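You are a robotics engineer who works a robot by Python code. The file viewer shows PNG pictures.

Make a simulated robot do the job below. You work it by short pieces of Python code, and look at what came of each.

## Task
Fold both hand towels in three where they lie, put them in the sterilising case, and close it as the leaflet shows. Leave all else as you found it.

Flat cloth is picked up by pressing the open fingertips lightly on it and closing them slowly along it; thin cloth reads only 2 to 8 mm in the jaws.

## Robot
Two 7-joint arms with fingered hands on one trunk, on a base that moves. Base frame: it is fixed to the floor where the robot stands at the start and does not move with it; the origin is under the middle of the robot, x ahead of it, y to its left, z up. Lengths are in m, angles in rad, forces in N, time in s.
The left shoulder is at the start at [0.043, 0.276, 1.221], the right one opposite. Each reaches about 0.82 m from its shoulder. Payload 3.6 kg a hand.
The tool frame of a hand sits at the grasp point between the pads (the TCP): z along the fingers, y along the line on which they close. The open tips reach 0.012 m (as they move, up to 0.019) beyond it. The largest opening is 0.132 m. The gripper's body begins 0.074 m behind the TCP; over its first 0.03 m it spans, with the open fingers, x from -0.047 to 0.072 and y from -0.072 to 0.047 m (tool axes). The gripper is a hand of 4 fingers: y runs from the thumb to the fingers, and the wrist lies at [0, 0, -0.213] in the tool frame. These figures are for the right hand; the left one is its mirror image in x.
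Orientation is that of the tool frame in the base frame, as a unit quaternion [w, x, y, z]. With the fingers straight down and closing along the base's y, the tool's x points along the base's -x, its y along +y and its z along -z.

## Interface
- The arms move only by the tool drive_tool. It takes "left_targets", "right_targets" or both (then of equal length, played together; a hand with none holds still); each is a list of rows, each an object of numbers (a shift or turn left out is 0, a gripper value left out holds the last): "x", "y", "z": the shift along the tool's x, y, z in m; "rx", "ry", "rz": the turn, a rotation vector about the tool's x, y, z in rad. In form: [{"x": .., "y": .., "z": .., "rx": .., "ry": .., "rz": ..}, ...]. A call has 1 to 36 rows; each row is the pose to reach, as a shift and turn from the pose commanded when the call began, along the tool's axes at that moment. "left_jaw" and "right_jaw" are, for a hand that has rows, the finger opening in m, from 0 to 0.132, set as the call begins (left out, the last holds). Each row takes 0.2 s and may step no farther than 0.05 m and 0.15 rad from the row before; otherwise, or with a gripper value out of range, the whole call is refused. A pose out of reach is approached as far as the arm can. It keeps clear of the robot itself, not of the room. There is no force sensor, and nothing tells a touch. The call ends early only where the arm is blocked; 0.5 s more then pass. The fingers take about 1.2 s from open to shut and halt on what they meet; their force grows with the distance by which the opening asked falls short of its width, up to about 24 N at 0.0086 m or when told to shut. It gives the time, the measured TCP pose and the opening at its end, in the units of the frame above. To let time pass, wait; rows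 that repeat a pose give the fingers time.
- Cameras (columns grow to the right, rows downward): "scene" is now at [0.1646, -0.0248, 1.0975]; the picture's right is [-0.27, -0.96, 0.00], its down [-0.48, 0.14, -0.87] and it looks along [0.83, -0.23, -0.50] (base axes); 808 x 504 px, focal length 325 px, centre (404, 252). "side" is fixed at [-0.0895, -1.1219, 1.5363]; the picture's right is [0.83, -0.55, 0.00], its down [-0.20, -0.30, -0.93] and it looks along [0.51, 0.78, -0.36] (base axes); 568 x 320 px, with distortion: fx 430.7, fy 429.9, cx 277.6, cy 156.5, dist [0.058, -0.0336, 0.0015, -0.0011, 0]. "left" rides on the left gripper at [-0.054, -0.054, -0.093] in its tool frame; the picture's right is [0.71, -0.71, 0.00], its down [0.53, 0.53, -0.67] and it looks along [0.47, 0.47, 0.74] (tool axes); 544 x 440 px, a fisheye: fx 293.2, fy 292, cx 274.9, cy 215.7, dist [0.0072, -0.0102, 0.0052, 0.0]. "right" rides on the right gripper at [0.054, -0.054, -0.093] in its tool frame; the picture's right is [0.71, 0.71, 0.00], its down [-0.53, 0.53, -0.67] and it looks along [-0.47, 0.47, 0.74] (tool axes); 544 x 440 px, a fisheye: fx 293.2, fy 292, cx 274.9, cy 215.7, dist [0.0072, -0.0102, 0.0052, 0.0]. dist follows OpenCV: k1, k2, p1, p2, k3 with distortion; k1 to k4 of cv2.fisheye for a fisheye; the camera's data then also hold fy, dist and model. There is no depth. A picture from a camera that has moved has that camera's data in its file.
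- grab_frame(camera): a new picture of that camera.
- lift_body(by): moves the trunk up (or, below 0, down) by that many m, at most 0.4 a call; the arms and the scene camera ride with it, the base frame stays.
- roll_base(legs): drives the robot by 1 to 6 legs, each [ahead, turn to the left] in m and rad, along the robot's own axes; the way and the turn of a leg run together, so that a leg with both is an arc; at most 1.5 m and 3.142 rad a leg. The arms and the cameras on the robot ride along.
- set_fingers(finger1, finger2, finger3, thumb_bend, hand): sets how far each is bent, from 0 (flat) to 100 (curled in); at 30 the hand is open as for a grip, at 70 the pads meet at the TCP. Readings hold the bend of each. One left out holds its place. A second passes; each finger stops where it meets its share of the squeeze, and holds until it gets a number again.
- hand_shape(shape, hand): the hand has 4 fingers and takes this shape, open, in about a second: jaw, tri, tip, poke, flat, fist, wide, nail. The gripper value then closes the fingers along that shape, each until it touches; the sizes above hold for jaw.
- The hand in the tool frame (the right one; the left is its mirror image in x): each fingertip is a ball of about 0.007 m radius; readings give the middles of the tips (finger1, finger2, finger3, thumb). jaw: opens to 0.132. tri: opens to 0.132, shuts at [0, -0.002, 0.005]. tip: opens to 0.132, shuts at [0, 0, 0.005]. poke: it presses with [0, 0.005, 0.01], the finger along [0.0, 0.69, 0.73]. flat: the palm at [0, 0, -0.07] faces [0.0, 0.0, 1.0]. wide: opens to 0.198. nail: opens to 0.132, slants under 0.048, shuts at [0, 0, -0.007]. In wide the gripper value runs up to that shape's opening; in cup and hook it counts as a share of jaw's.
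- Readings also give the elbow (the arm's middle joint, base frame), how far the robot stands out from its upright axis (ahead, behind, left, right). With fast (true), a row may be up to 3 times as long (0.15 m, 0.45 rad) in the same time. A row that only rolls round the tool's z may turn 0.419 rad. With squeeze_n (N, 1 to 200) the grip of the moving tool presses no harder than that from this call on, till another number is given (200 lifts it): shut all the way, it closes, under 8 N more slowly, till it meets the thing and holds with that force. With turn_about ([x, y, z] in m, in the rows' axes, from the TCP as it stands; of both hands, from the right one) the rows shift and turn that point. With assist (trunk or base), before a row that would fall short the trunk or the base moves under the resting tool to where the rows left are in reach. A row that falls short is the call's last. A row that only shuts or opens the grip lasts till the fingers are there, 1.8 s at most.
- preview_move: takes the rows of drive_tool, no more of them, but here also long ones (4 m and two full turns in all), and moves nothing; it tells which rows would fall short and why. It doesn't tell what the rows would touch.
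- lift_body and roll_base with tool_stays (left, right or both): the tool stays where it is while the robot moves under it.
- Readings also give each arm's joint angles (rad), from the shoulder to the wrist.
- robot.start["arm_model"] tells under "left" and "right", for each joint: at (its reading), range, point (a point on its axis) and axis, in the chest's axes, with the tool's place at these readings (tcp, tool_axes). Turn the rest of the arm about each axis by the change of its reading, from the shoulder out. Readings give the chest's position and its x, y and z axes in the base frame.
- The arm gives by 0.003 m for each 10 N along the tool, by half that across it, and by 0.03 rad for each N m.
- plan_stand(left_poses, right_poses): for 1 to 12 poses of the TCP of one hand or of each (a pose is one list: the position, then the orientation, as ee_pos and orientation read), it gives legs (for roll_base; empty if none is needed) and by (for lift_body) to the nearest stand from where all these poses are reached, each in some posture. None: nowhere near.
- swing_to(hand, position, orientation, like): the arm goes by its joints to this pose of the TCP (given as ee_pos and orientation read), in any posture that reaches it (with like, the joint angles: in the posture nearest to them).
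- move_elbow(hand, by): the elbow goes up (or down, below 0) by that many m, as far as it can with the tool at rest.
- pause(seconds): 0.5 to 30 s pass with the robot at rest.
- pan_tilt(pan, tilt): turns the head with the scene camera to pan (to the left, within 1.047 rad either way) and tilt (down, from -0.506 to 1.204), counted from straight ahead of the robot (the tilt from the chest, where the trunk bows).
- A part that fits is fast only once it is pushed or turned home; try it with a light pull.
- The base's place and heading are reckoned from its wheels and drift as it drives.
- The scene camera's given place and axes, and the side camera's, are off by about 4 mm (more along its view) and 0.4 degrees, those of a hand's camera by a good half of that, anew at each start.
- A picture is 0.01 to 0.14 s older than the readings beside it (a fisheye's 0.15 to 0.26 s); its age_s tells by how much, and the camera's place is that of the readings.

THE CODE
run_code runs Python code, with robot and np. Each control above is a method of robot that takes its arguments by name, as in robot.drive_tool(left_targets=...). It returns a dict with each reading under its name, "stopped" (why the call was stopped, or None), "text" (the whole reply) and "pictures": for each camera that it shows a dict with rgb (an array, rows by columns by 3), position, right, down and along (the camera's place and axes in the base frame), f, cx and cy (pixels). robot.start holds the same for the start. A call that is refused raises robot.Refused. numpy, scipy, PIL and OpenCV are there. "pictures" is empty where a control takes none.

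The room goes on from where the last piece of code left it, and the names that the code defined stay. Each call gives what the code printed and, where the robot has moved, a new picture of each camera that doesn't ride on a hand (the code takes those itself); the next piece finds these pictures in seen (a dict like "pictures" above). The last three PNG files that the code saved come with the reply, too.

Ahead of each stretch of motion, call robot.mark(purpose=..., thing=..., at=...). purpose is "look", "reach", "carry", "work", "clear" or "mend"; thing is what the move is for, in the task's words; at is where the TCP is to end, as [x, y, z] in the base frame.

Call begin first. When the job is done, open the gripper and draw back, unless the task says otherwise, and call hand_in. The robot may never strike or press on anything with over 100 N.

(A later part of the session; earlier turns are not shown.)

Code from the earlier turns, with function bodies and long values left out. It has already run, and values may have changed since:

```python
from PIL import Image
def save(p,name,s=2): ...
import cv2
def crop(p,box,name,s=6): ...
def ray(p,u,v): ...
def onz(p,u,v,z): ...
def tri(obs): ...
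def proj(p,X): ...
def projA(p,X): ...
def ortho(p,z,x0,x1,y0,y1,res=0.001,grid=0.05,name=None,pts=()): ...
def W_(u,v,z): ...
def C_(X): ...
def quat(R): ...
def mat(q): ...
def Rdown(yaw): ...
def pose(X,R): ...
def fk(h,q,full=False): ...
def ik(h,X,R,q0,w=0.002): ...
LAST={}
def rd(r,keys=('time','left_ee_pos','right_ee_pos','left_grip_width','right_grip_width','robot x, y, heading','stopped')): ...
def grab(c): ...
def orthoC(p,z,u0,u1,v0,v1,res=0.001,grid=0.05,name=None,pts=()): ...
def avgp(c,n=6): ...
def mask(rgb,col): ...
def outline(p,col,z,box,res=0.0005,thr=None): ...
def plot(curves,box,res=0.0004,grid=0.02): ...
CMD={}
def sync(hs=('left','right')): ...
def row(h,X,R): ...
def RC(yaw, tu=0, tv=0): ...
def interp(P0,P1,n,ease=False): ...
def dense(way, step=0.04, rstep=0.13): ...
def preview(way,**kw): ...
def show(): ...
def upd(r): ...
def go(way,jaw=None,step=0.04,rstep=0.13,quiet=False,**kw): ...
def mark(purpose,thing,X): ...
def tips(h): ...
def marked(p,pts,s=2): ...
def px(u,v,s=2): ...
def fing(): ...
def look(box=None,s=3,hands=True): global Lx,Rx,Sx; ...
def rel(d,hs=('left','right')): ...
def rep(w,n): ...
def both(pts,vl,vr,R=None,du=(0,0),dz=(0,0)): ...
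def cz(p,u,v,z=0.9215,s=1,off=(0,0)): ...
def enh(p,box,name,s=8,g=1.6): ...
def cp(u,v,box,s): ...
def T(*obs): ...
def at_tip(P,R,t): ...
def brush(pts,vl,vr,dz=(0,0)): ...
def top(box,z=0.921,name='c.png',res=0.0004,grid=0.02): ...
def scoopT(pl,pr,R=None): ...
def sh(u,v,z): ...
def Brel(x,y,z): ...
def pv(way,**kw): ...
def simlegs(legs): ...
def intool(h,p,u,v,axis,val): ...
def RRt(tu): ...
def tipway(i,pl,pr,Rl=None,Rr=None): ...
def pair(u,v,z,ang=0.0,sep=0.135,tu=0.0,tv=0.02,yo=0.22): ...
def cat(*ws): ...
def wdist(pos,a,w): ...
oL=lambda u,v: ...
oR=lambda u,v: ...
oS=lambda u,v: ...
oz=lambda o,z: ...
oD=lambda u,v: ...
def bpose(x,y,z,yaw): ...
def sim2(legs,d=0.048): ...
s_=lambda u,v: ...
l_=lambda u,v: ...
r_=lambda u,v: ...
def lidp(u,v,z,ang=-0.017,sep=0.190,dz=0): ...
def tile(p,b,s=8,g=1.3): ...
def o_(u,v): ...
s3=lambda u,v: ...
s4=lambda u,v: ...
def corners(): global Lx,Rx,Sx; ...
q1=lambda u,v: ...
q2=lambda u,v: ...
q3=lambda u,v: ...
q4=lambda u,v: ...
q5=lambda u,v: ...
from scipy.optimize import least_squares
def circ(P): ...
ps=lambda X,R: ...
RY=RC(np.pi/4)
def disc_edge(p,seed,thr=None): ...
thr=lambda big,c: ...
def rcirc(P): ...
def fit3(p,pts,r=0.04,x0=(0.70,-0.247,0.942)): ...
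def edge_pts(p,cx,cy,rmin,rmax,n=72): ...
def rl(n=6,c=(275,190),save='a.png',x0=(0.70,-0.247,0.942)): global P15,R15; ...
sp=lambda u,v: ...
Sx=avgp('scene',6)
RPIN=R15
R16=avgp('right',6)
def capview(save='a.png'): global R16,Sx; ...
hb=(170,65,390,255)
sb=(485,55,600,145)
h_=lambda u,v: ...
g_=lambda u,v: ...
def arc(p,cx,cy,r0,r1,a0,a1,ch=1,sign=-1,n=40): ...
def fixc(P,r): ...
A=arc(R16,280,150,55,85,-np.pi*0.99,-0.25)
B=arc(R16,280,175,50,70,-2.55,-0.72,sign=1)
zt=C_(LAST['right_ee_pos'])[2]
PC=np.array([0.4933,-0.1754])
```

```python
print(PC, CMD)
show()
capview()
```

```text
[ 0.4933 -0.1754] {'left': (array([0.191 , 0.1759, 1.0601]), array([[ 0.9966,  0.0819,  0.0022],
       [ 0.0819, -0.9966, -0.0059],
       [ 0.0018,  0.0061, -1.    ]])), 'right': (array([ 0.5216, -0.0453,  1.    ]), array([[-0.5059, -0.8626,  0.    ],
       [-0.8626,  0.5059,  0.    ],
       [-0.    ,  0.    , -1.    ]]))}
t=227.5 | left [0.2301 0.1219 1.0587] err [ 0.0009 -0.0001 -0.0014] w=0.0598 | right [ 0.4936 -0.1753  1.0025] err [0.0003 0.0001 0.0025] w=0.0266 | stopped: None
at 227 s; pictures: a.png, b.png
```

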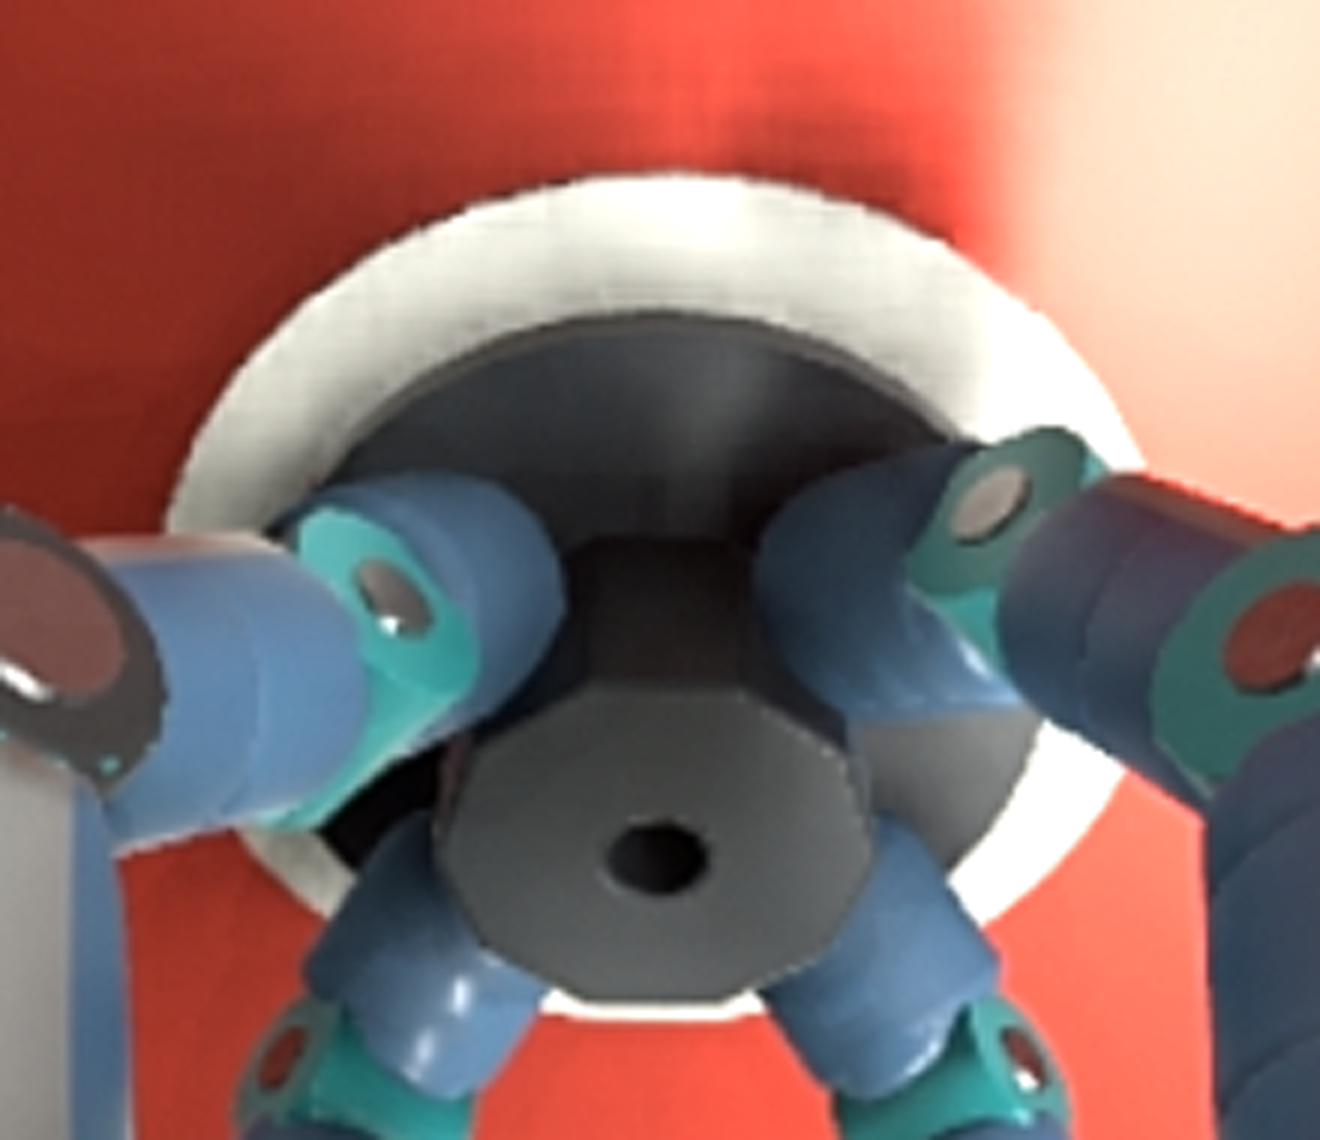

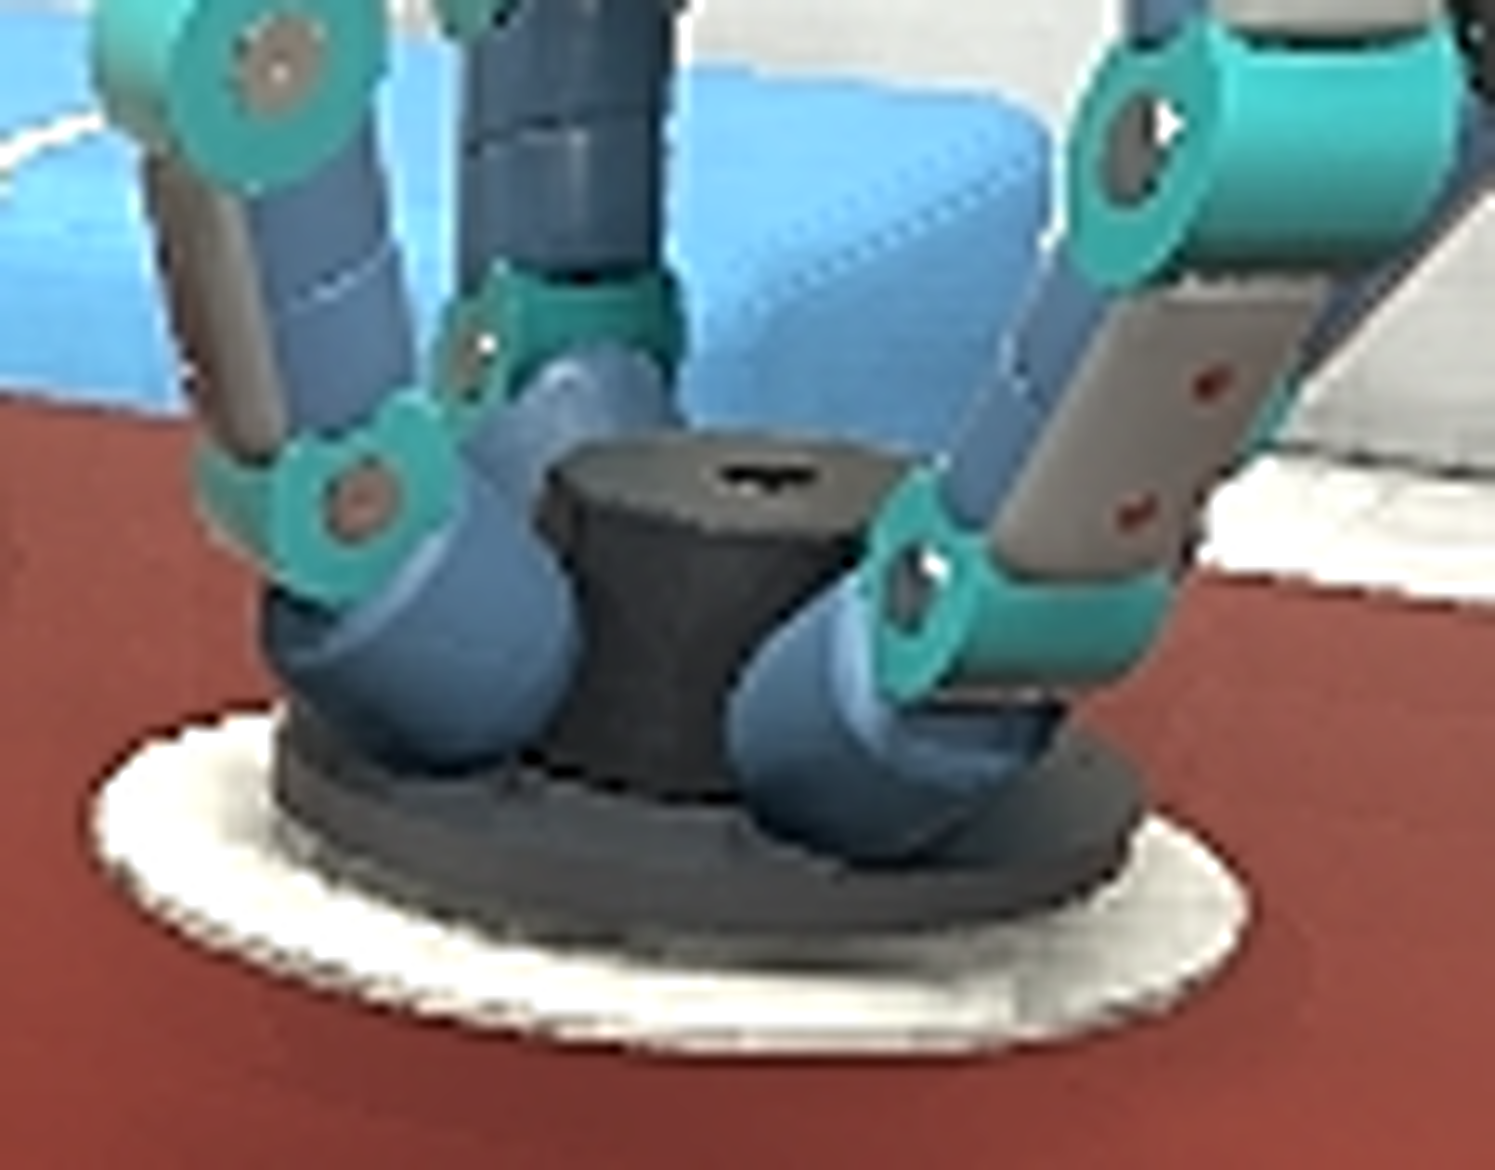

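```python
Sx=avgp('scene',6)
Image.fromarray(cv2.resize(Sx['rgb'],None,fx=2,fy=2,interpolation=cv2.INTER_CUBIC)).save('a.png')
Rx=avgp('right',4);Lx=avgp('left',4)
Image.fromarray(cv2.resize(np.hstack([Lx['rgb'],Rx['rgb']]),None,fx=1.6,fy=1.6,interpolation=cv2.INTER_CUBIC)).save('b.png')
import os,glob
print(sorted(glob.glob('*.png')), os.getcwd())
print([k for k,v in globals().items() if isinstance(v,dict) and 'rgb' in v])
```

```text
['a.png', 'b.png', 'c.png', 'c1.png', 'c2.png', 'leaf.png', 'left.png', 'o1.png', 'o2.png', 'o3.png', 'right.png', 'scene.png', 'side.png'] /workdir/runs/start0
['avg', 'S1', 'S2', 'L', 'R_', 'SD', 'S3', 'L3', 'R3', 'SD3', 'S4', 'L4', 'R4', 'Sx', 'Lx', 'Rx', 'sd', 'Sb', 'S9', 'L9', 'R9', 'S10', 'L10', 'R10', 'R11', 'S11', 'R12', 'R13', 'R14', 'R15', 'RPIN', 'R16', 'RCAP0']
at 227 s; pictures: a.png, b.png
```

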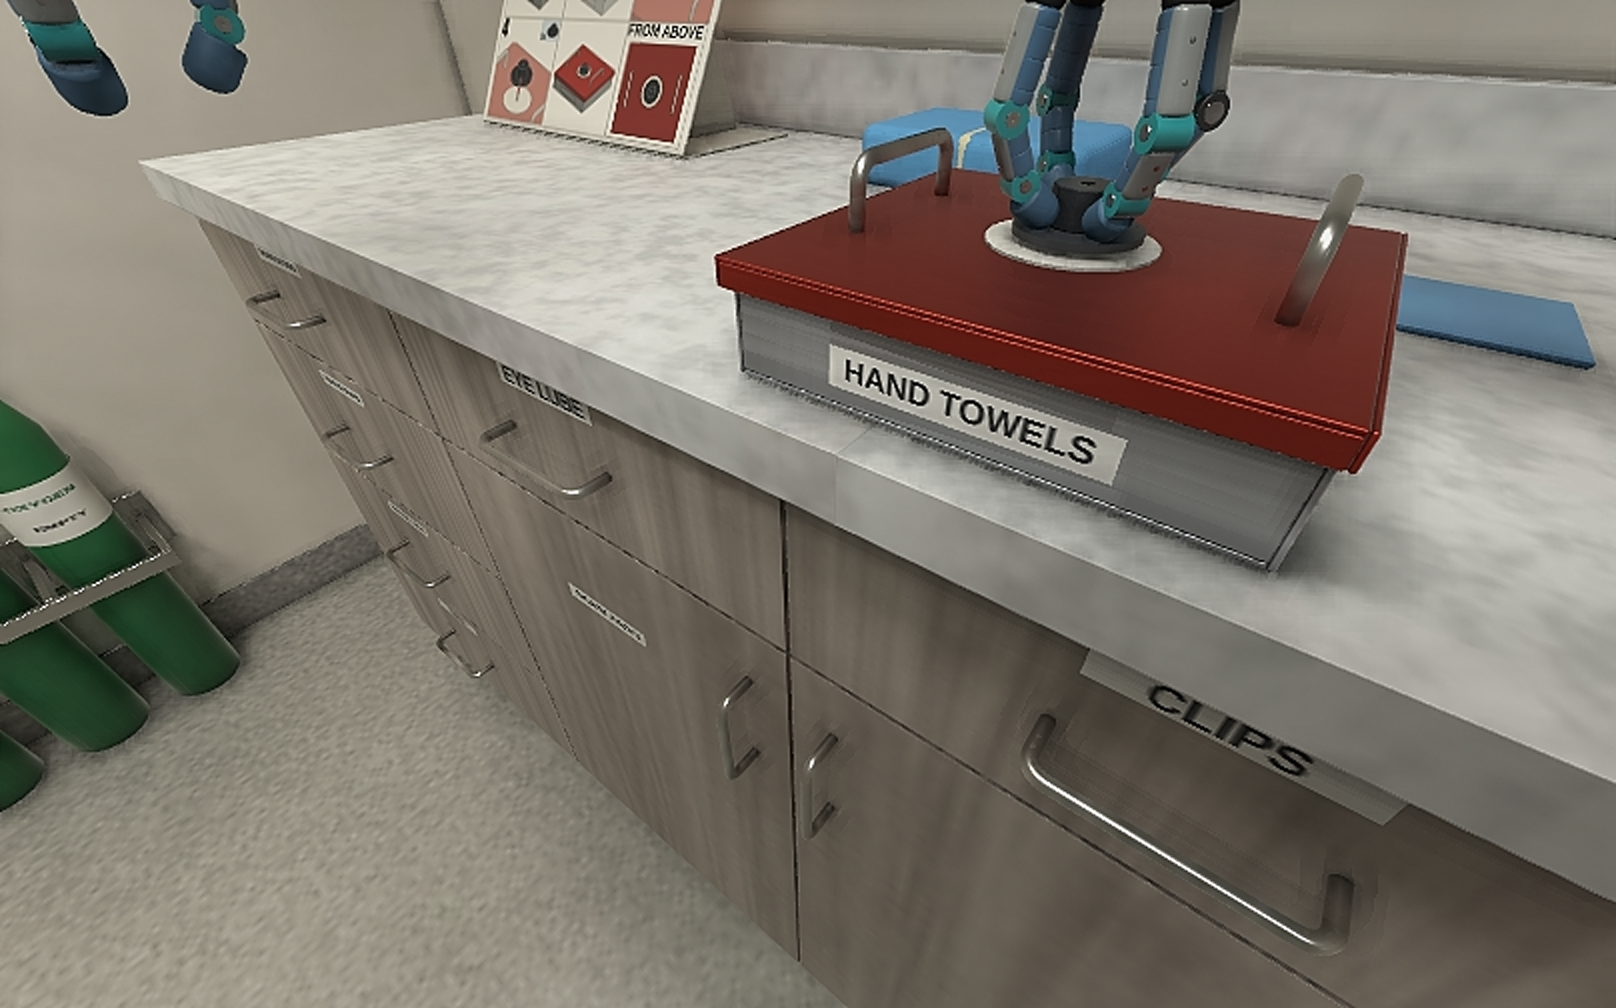

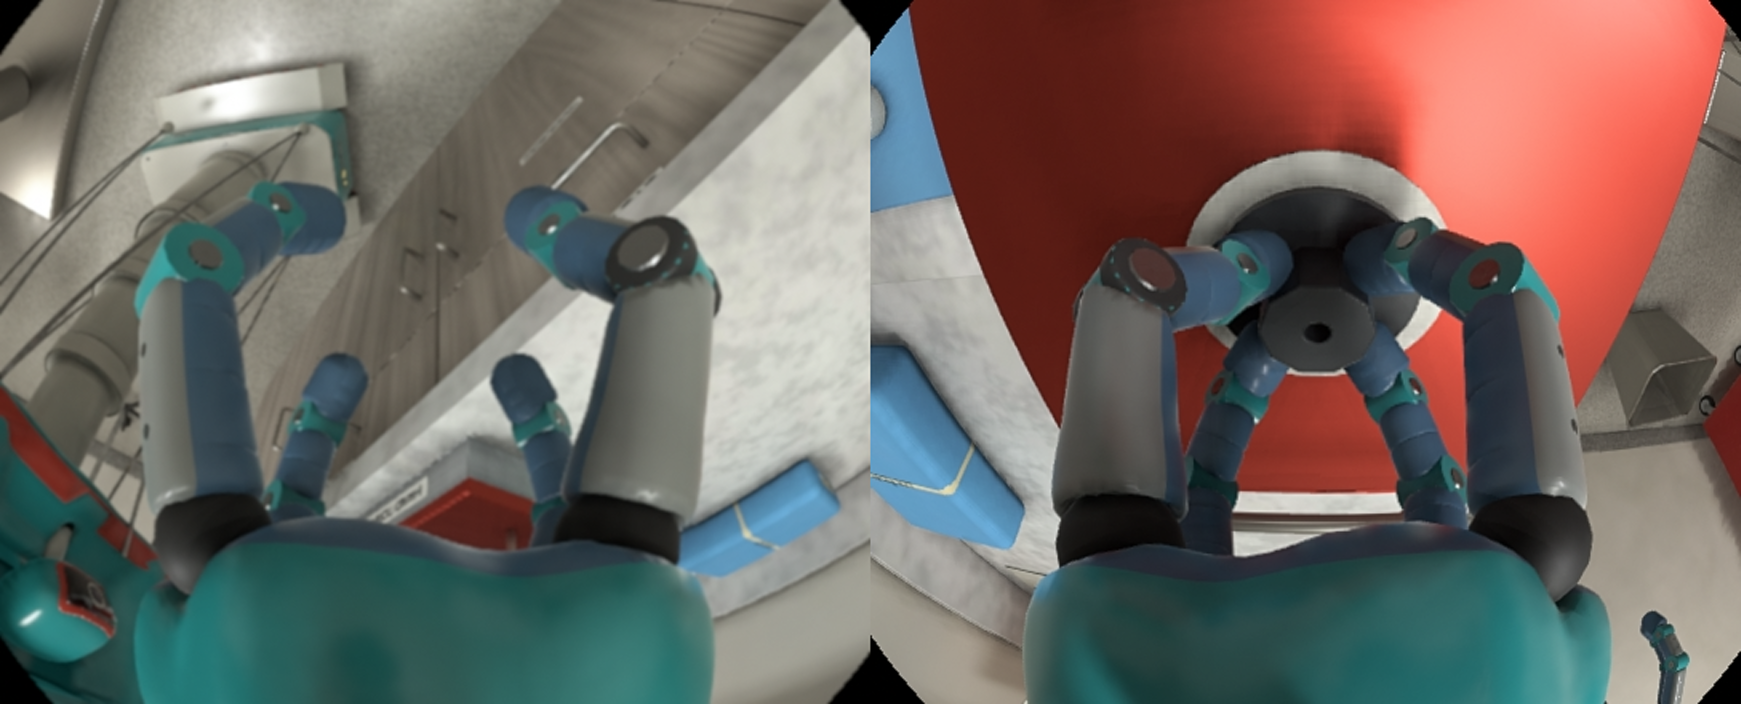

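View /workdir/runs/start0/leaf.png

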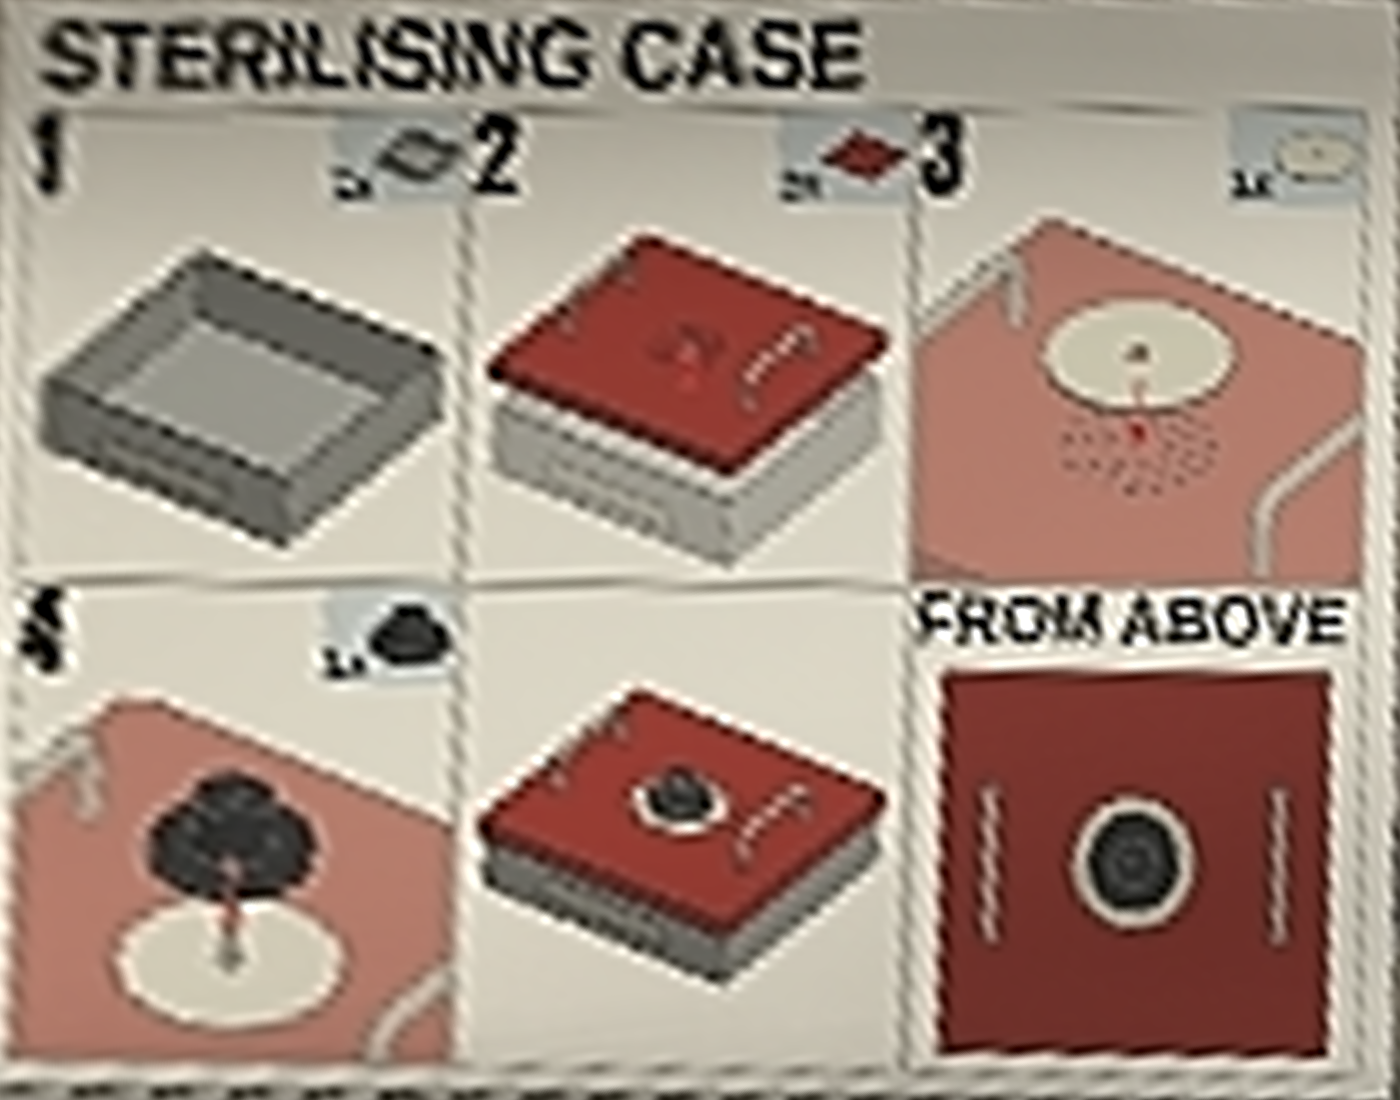

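```python
Sb0=avgp('scene',8);Rb0=avgp('right',6)
mark('work','filter cap of the sterilising case',W_(*PC,0.999))
r=go({'right':[(W_(*PC,z),RY) for z in (0.998,0.996,0.994,0.994)]})
fing()
capview()
```

```text
t=228.5 | left [0.2296 0.1206 1.0613] err [ 0.0004 -0.0015  0.0012] w=0.0598 | right [ 0.4937 -0.1752  1.0022] err [0.0004 0.0002 0.0082] w=0.0272 | stopped: None
   left [52.0, 52.0, 52.0, 52.0] [ 0.      0.0366  0.0057 -0.0004 -0.0371  0.0045] tipz [1.0553 1.0557 1.0563 1.0566] rot [ 0.002  -0.0004  0.    ]
   right [63.0, 64.0, 64.0, 62.0] [ 0.      0.0184  0.004   0.0004 -0.0186  0.0038] tipz [0.9983 0.9982 0.9984 0.9984] rot [ 0.0035 -0.0053  0.0024]
at 229 s; pictures: scene, side, a.png, b.png
```

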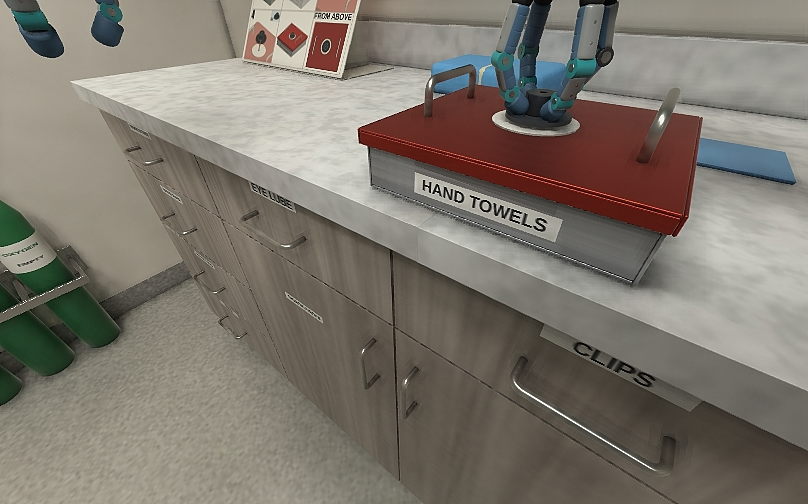

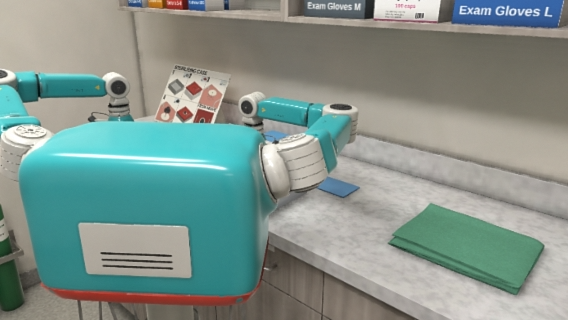

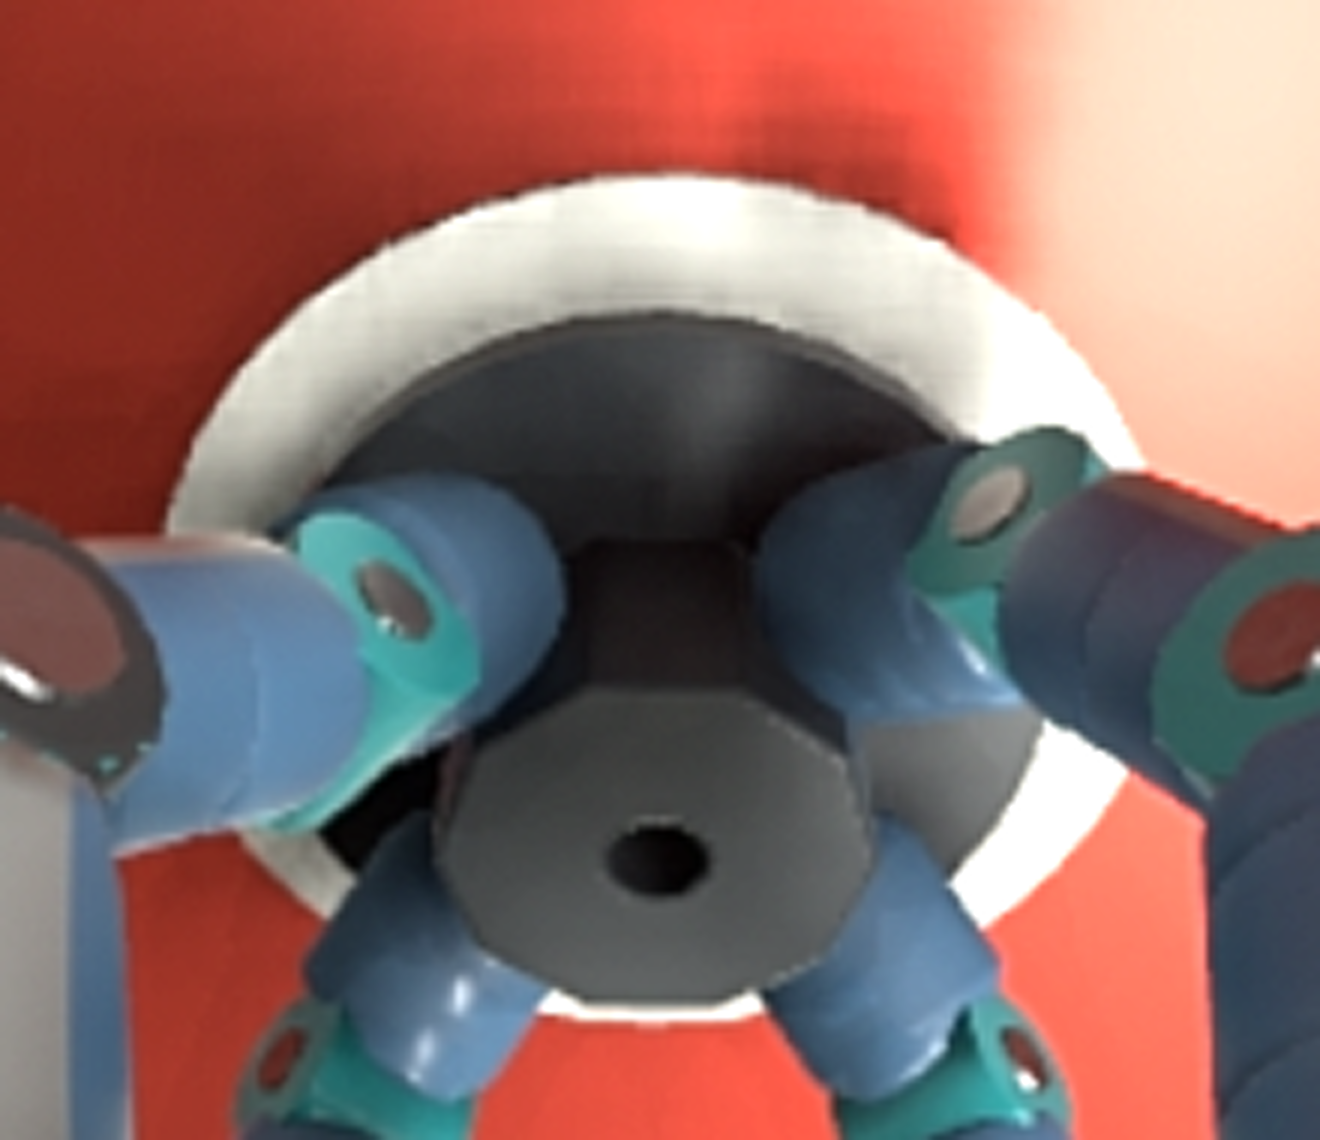

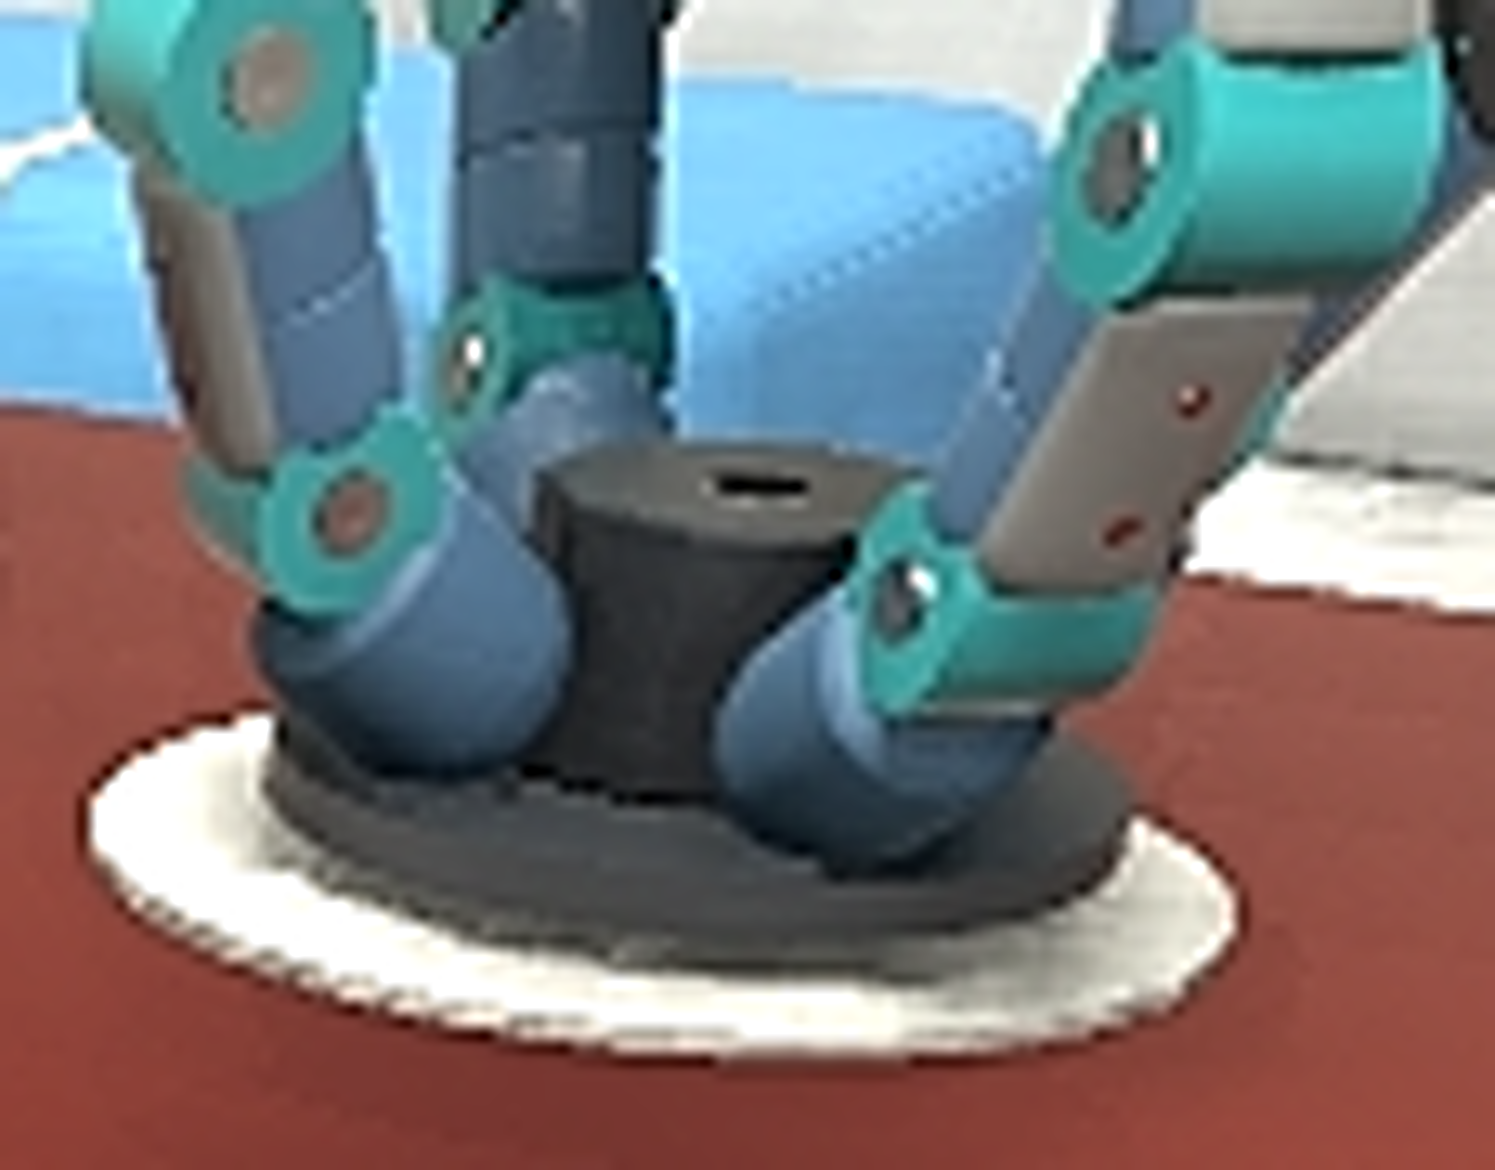

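```python
Sx=avgp('scene',16)
Image.fromarray(tile(Sx,(485,95,590,145),15,1.3)).save('a.png')
g=Sx['rgb'].astype(float).mean(2)
np.set_printoptions(linewidth=200)
for x in (520,530,540,545,550,560):
    print(x,g[116:140,x].round().astype(int))
```

```text
520 [ 44  46  47  52  52  52  52  49  55  54  58 109 176 179 189 225 119 146  30  49  50  50  50  50]
530 [ 46  49  49  50  51  48  49  49  49  46  52  48  62 135 159 159 186 150 148  66  39  49  49  50]
540 [ 21  26  52  45  45  47  49  48  50  50  44  45  51  34 108 166 172 185 128 137  66  43  50  51]
545 [ 28  25  21  14  21  52  47  47  48  47  44  42  54  41  99 179 168 170 178 115  58  42  50  50]
550 [ 34  33  31  27  24  18  23  50  45  44  41  43  53  42  95 169 169 165 190 126  59  41  51  52]
560 [ 38  34  34  33  33  35  39  39  39  32  51  78  77  84 109 109 122 155  98 110  36  54  56  56]
at 229 s; pictures: a.png
```

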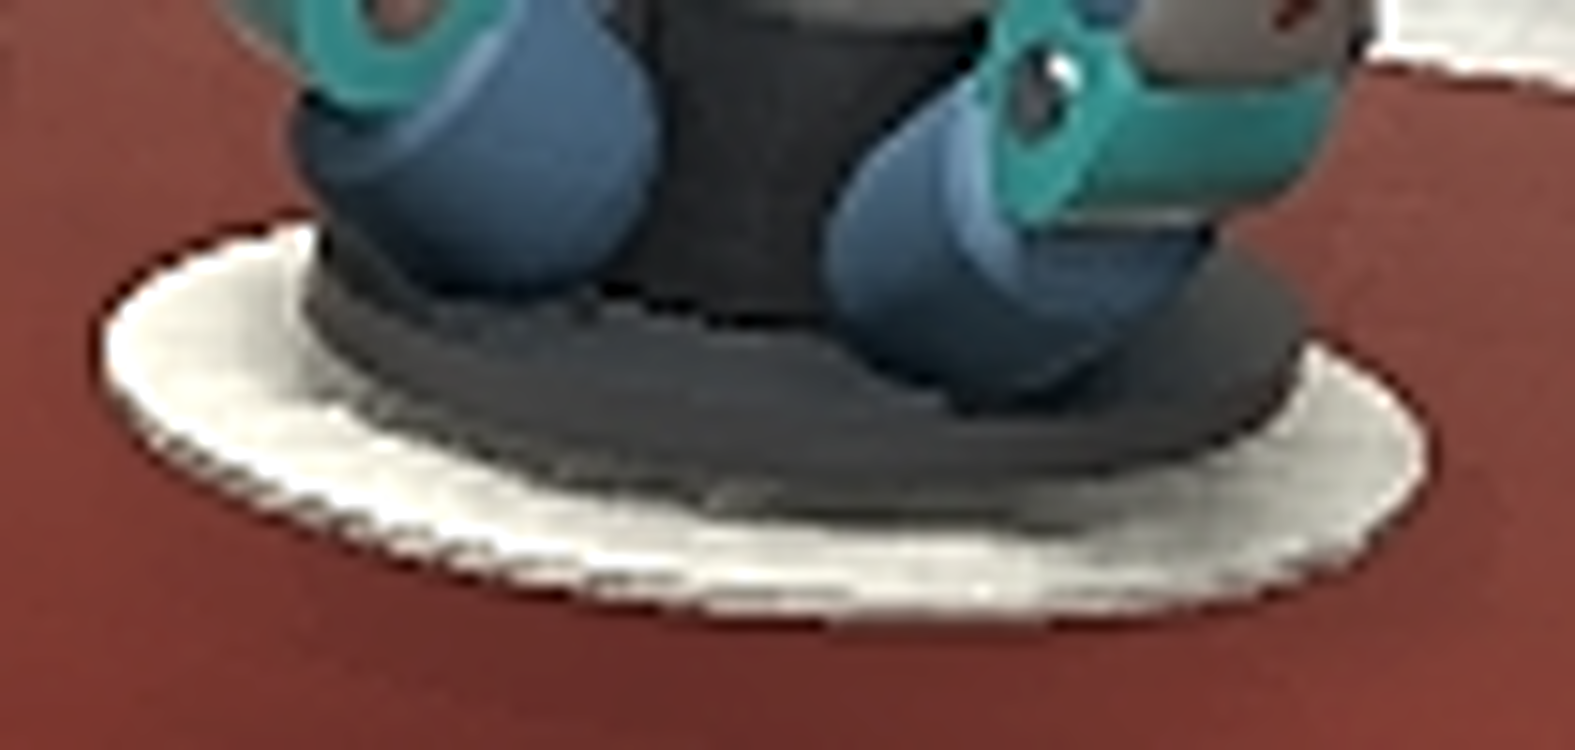

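```python
def un(P,b,s): return [((x+0.5)/s-0.5+b[0],(y+0.5)/s-0.5+b[1]) for x,y in P]
bx=(485,95,590,145)
dtop=un([(100,345),(140,290),(200,255),(290,225),(1330,350),(1400,395),(1428,450),(1380,512),(1290,555),(1150,590),(800,595),(600,575),(400,525),(250,475),(150,420)],bx,15)
for z in (0.983,0.984,0.986):
    print(z,circ([oz((Sx,*q),z) for q in dtop]))
def ring(c,r,z): 
    t=np.linspace(0,2*np.pi,200);return np.array([W_(c[0]+r*np.cos(a),c[1]+r*np.sin(a),z) for a in t])
def over(p,b,s,rings,g=1.3):
    im=tile(p,b,s,g).copy()
    for R_1,col in rings:
        x,y=proj(p,R_1)
        for a,c in zip(x,y): cv2.circle(im,(int((a-b[0]+0.5)*s),int((c-b[1]+0.5)*s)),1,col,-1)
    return im
cd,_=circ([oz((Sx,*q),0.984) for q in dtop])
ftop=un([(320,240),(350,295),(420,335),(600,390),(800,422),(1000,428),(1150,410),(1270,360),(1305,315),(1280,270),(1230,235)],bx,15)
fbot=un([(300,295),(340,350),(420,400),(600,455),(800,485),(1000,490),(1150,470),(1260,420),(1300,370)],bx,15)
for z in (0.984,0.986,0.988,0.990,0.992):
    print(z,circ([oz((Sx,*q),z) for q in ftop]),circ([oz((Sx,*q),z) for q in fbot]))
Image.fromarray(over(Sx,bx,15,[(ring(cd,cd[2],0.984),(0,255,0)),(ring(cd,cd[2]*0.75,0.984),(255,0,0)),(ring(cd,cd[2]*0.75,0.988),(0,255,255)),(ring(cd,cd[2]*0.75,0.992),(255,255,0))])).save('a.png')
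```

```text
0.983 (array([ 0.4998, -0.1754,  0.0422]), np.float64(0.0009))
0.984 (array([ 0.4963, -0.1763,  0.0418]), np.float64(0.0009))
0.986 (array([ 0.4895, -0.1782,  0.041 ]), np.float64(0.0009))
0.984 (array([ 0.5229, -0.1711,  0.0336]), np.float64(0.0016)) (array([ 0.5081, -0.1751,  0.032 ]), np.float64(0.001))
0.986 (array([ 0.5155, -0.1731,  0.033 ]), np.float64(0.0016)) (array([ 0.501 , -0.177 ,  0.0313]), np.float64(0.001))
0.988 (array([ 0.5081, -0.1751,  0.0323]), np.float64(0.0015)) (array([ 0.4939, -0.1789,  0.0307]), np.float64(0.0009))
0.99 (array([ 0.5008, -0.177 ,  0.0316]), np.float64(0.0015)) (array([ 0.4869, -0.1808,  0.0301]), np.float64(0.0009))
0.992 (array([ 0.4934, -0.179 ,  0.031 ]), np.float64(0.0015)) (array([ 0.4798, -0.1827,  0.0294]), np.float64(0.0009))
at 229 s; pictures: a.png
```

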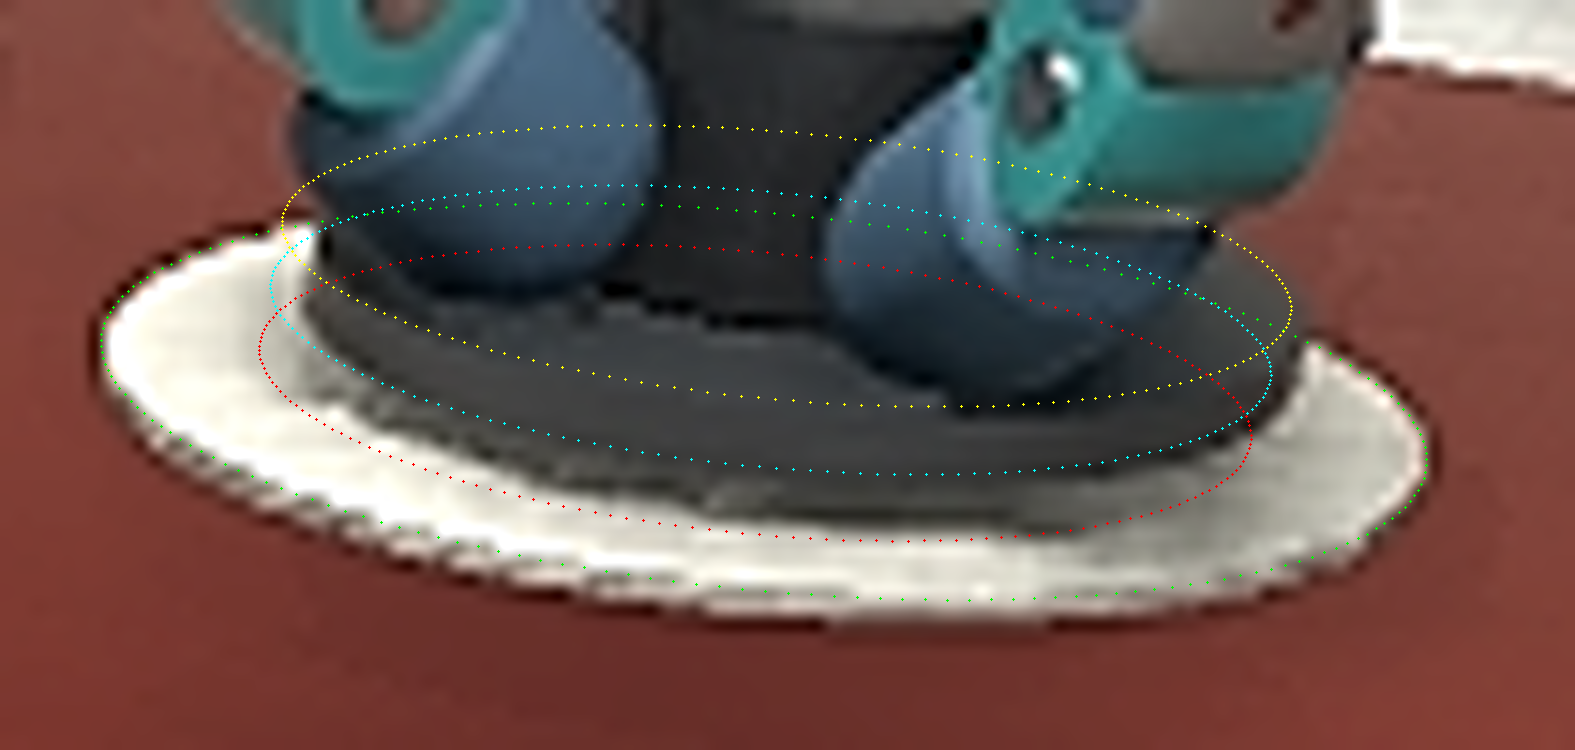

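```python
for k in ['S9','S10','S11','R9','R10','R11','R12','R13','R14','R15','RPIN','RCAP0','R16']:
    p=globals()[k];print(k,C_(p['position']))
import linecache
ks=[k for k in linecache.cache if 'piece' in k or '<' in k or 'code' in k]
print(len(ks),ks[-5:], go.__code__.co_filename)
ims=[cv2.resize(globals()[k]['rgb'],(544,440)) for k in ['R11','R12','R13','R14','R15','RCAP0']]
Image.fromarray(np.vstack([np.hstack(ims[:3]),np.hstack(ims[3:])])).save('a.png')
ims=[globals()[k]['rgb'] for k in ['S9','S10','S11','S4']]
Image.fromarray(np.vstack([np.hstack(ims[:2]),np.hstack(ims[2:])])).save('b.png')
```

```text
S9 [ 0.217  -0.321   1.0853]
S10 [ 0.2178 -0.3211  1.0846]
S11 [ 0.1513 -0.2698  1.0847]
R9 [ 0.4609 -0.684   1.1338]
R10 [ 0.5071 -0.3524  1.1533]
R11 [ 0.5068 -0.3512  1.1528]
R12 [ 0.7017 -0.3282  1.0864]
R13 [ 0.7029 -0.3227  1.0371]
R14 [ 0.6993 -0.3241  1.0394]
R15 [ 0.49   -0.2522  1.0923]
RPIN [ 0.49   -0.2522  1.0923]
RCAP0 [ 0.7011 -0.4211  1.0376]
R16 [ 0.4927 -0.2533  1.0964]
144 ['code139', 'code140', 'code141', 'code142', 'code143'] code11
at 229 s; pictures: a.png, b.png
```

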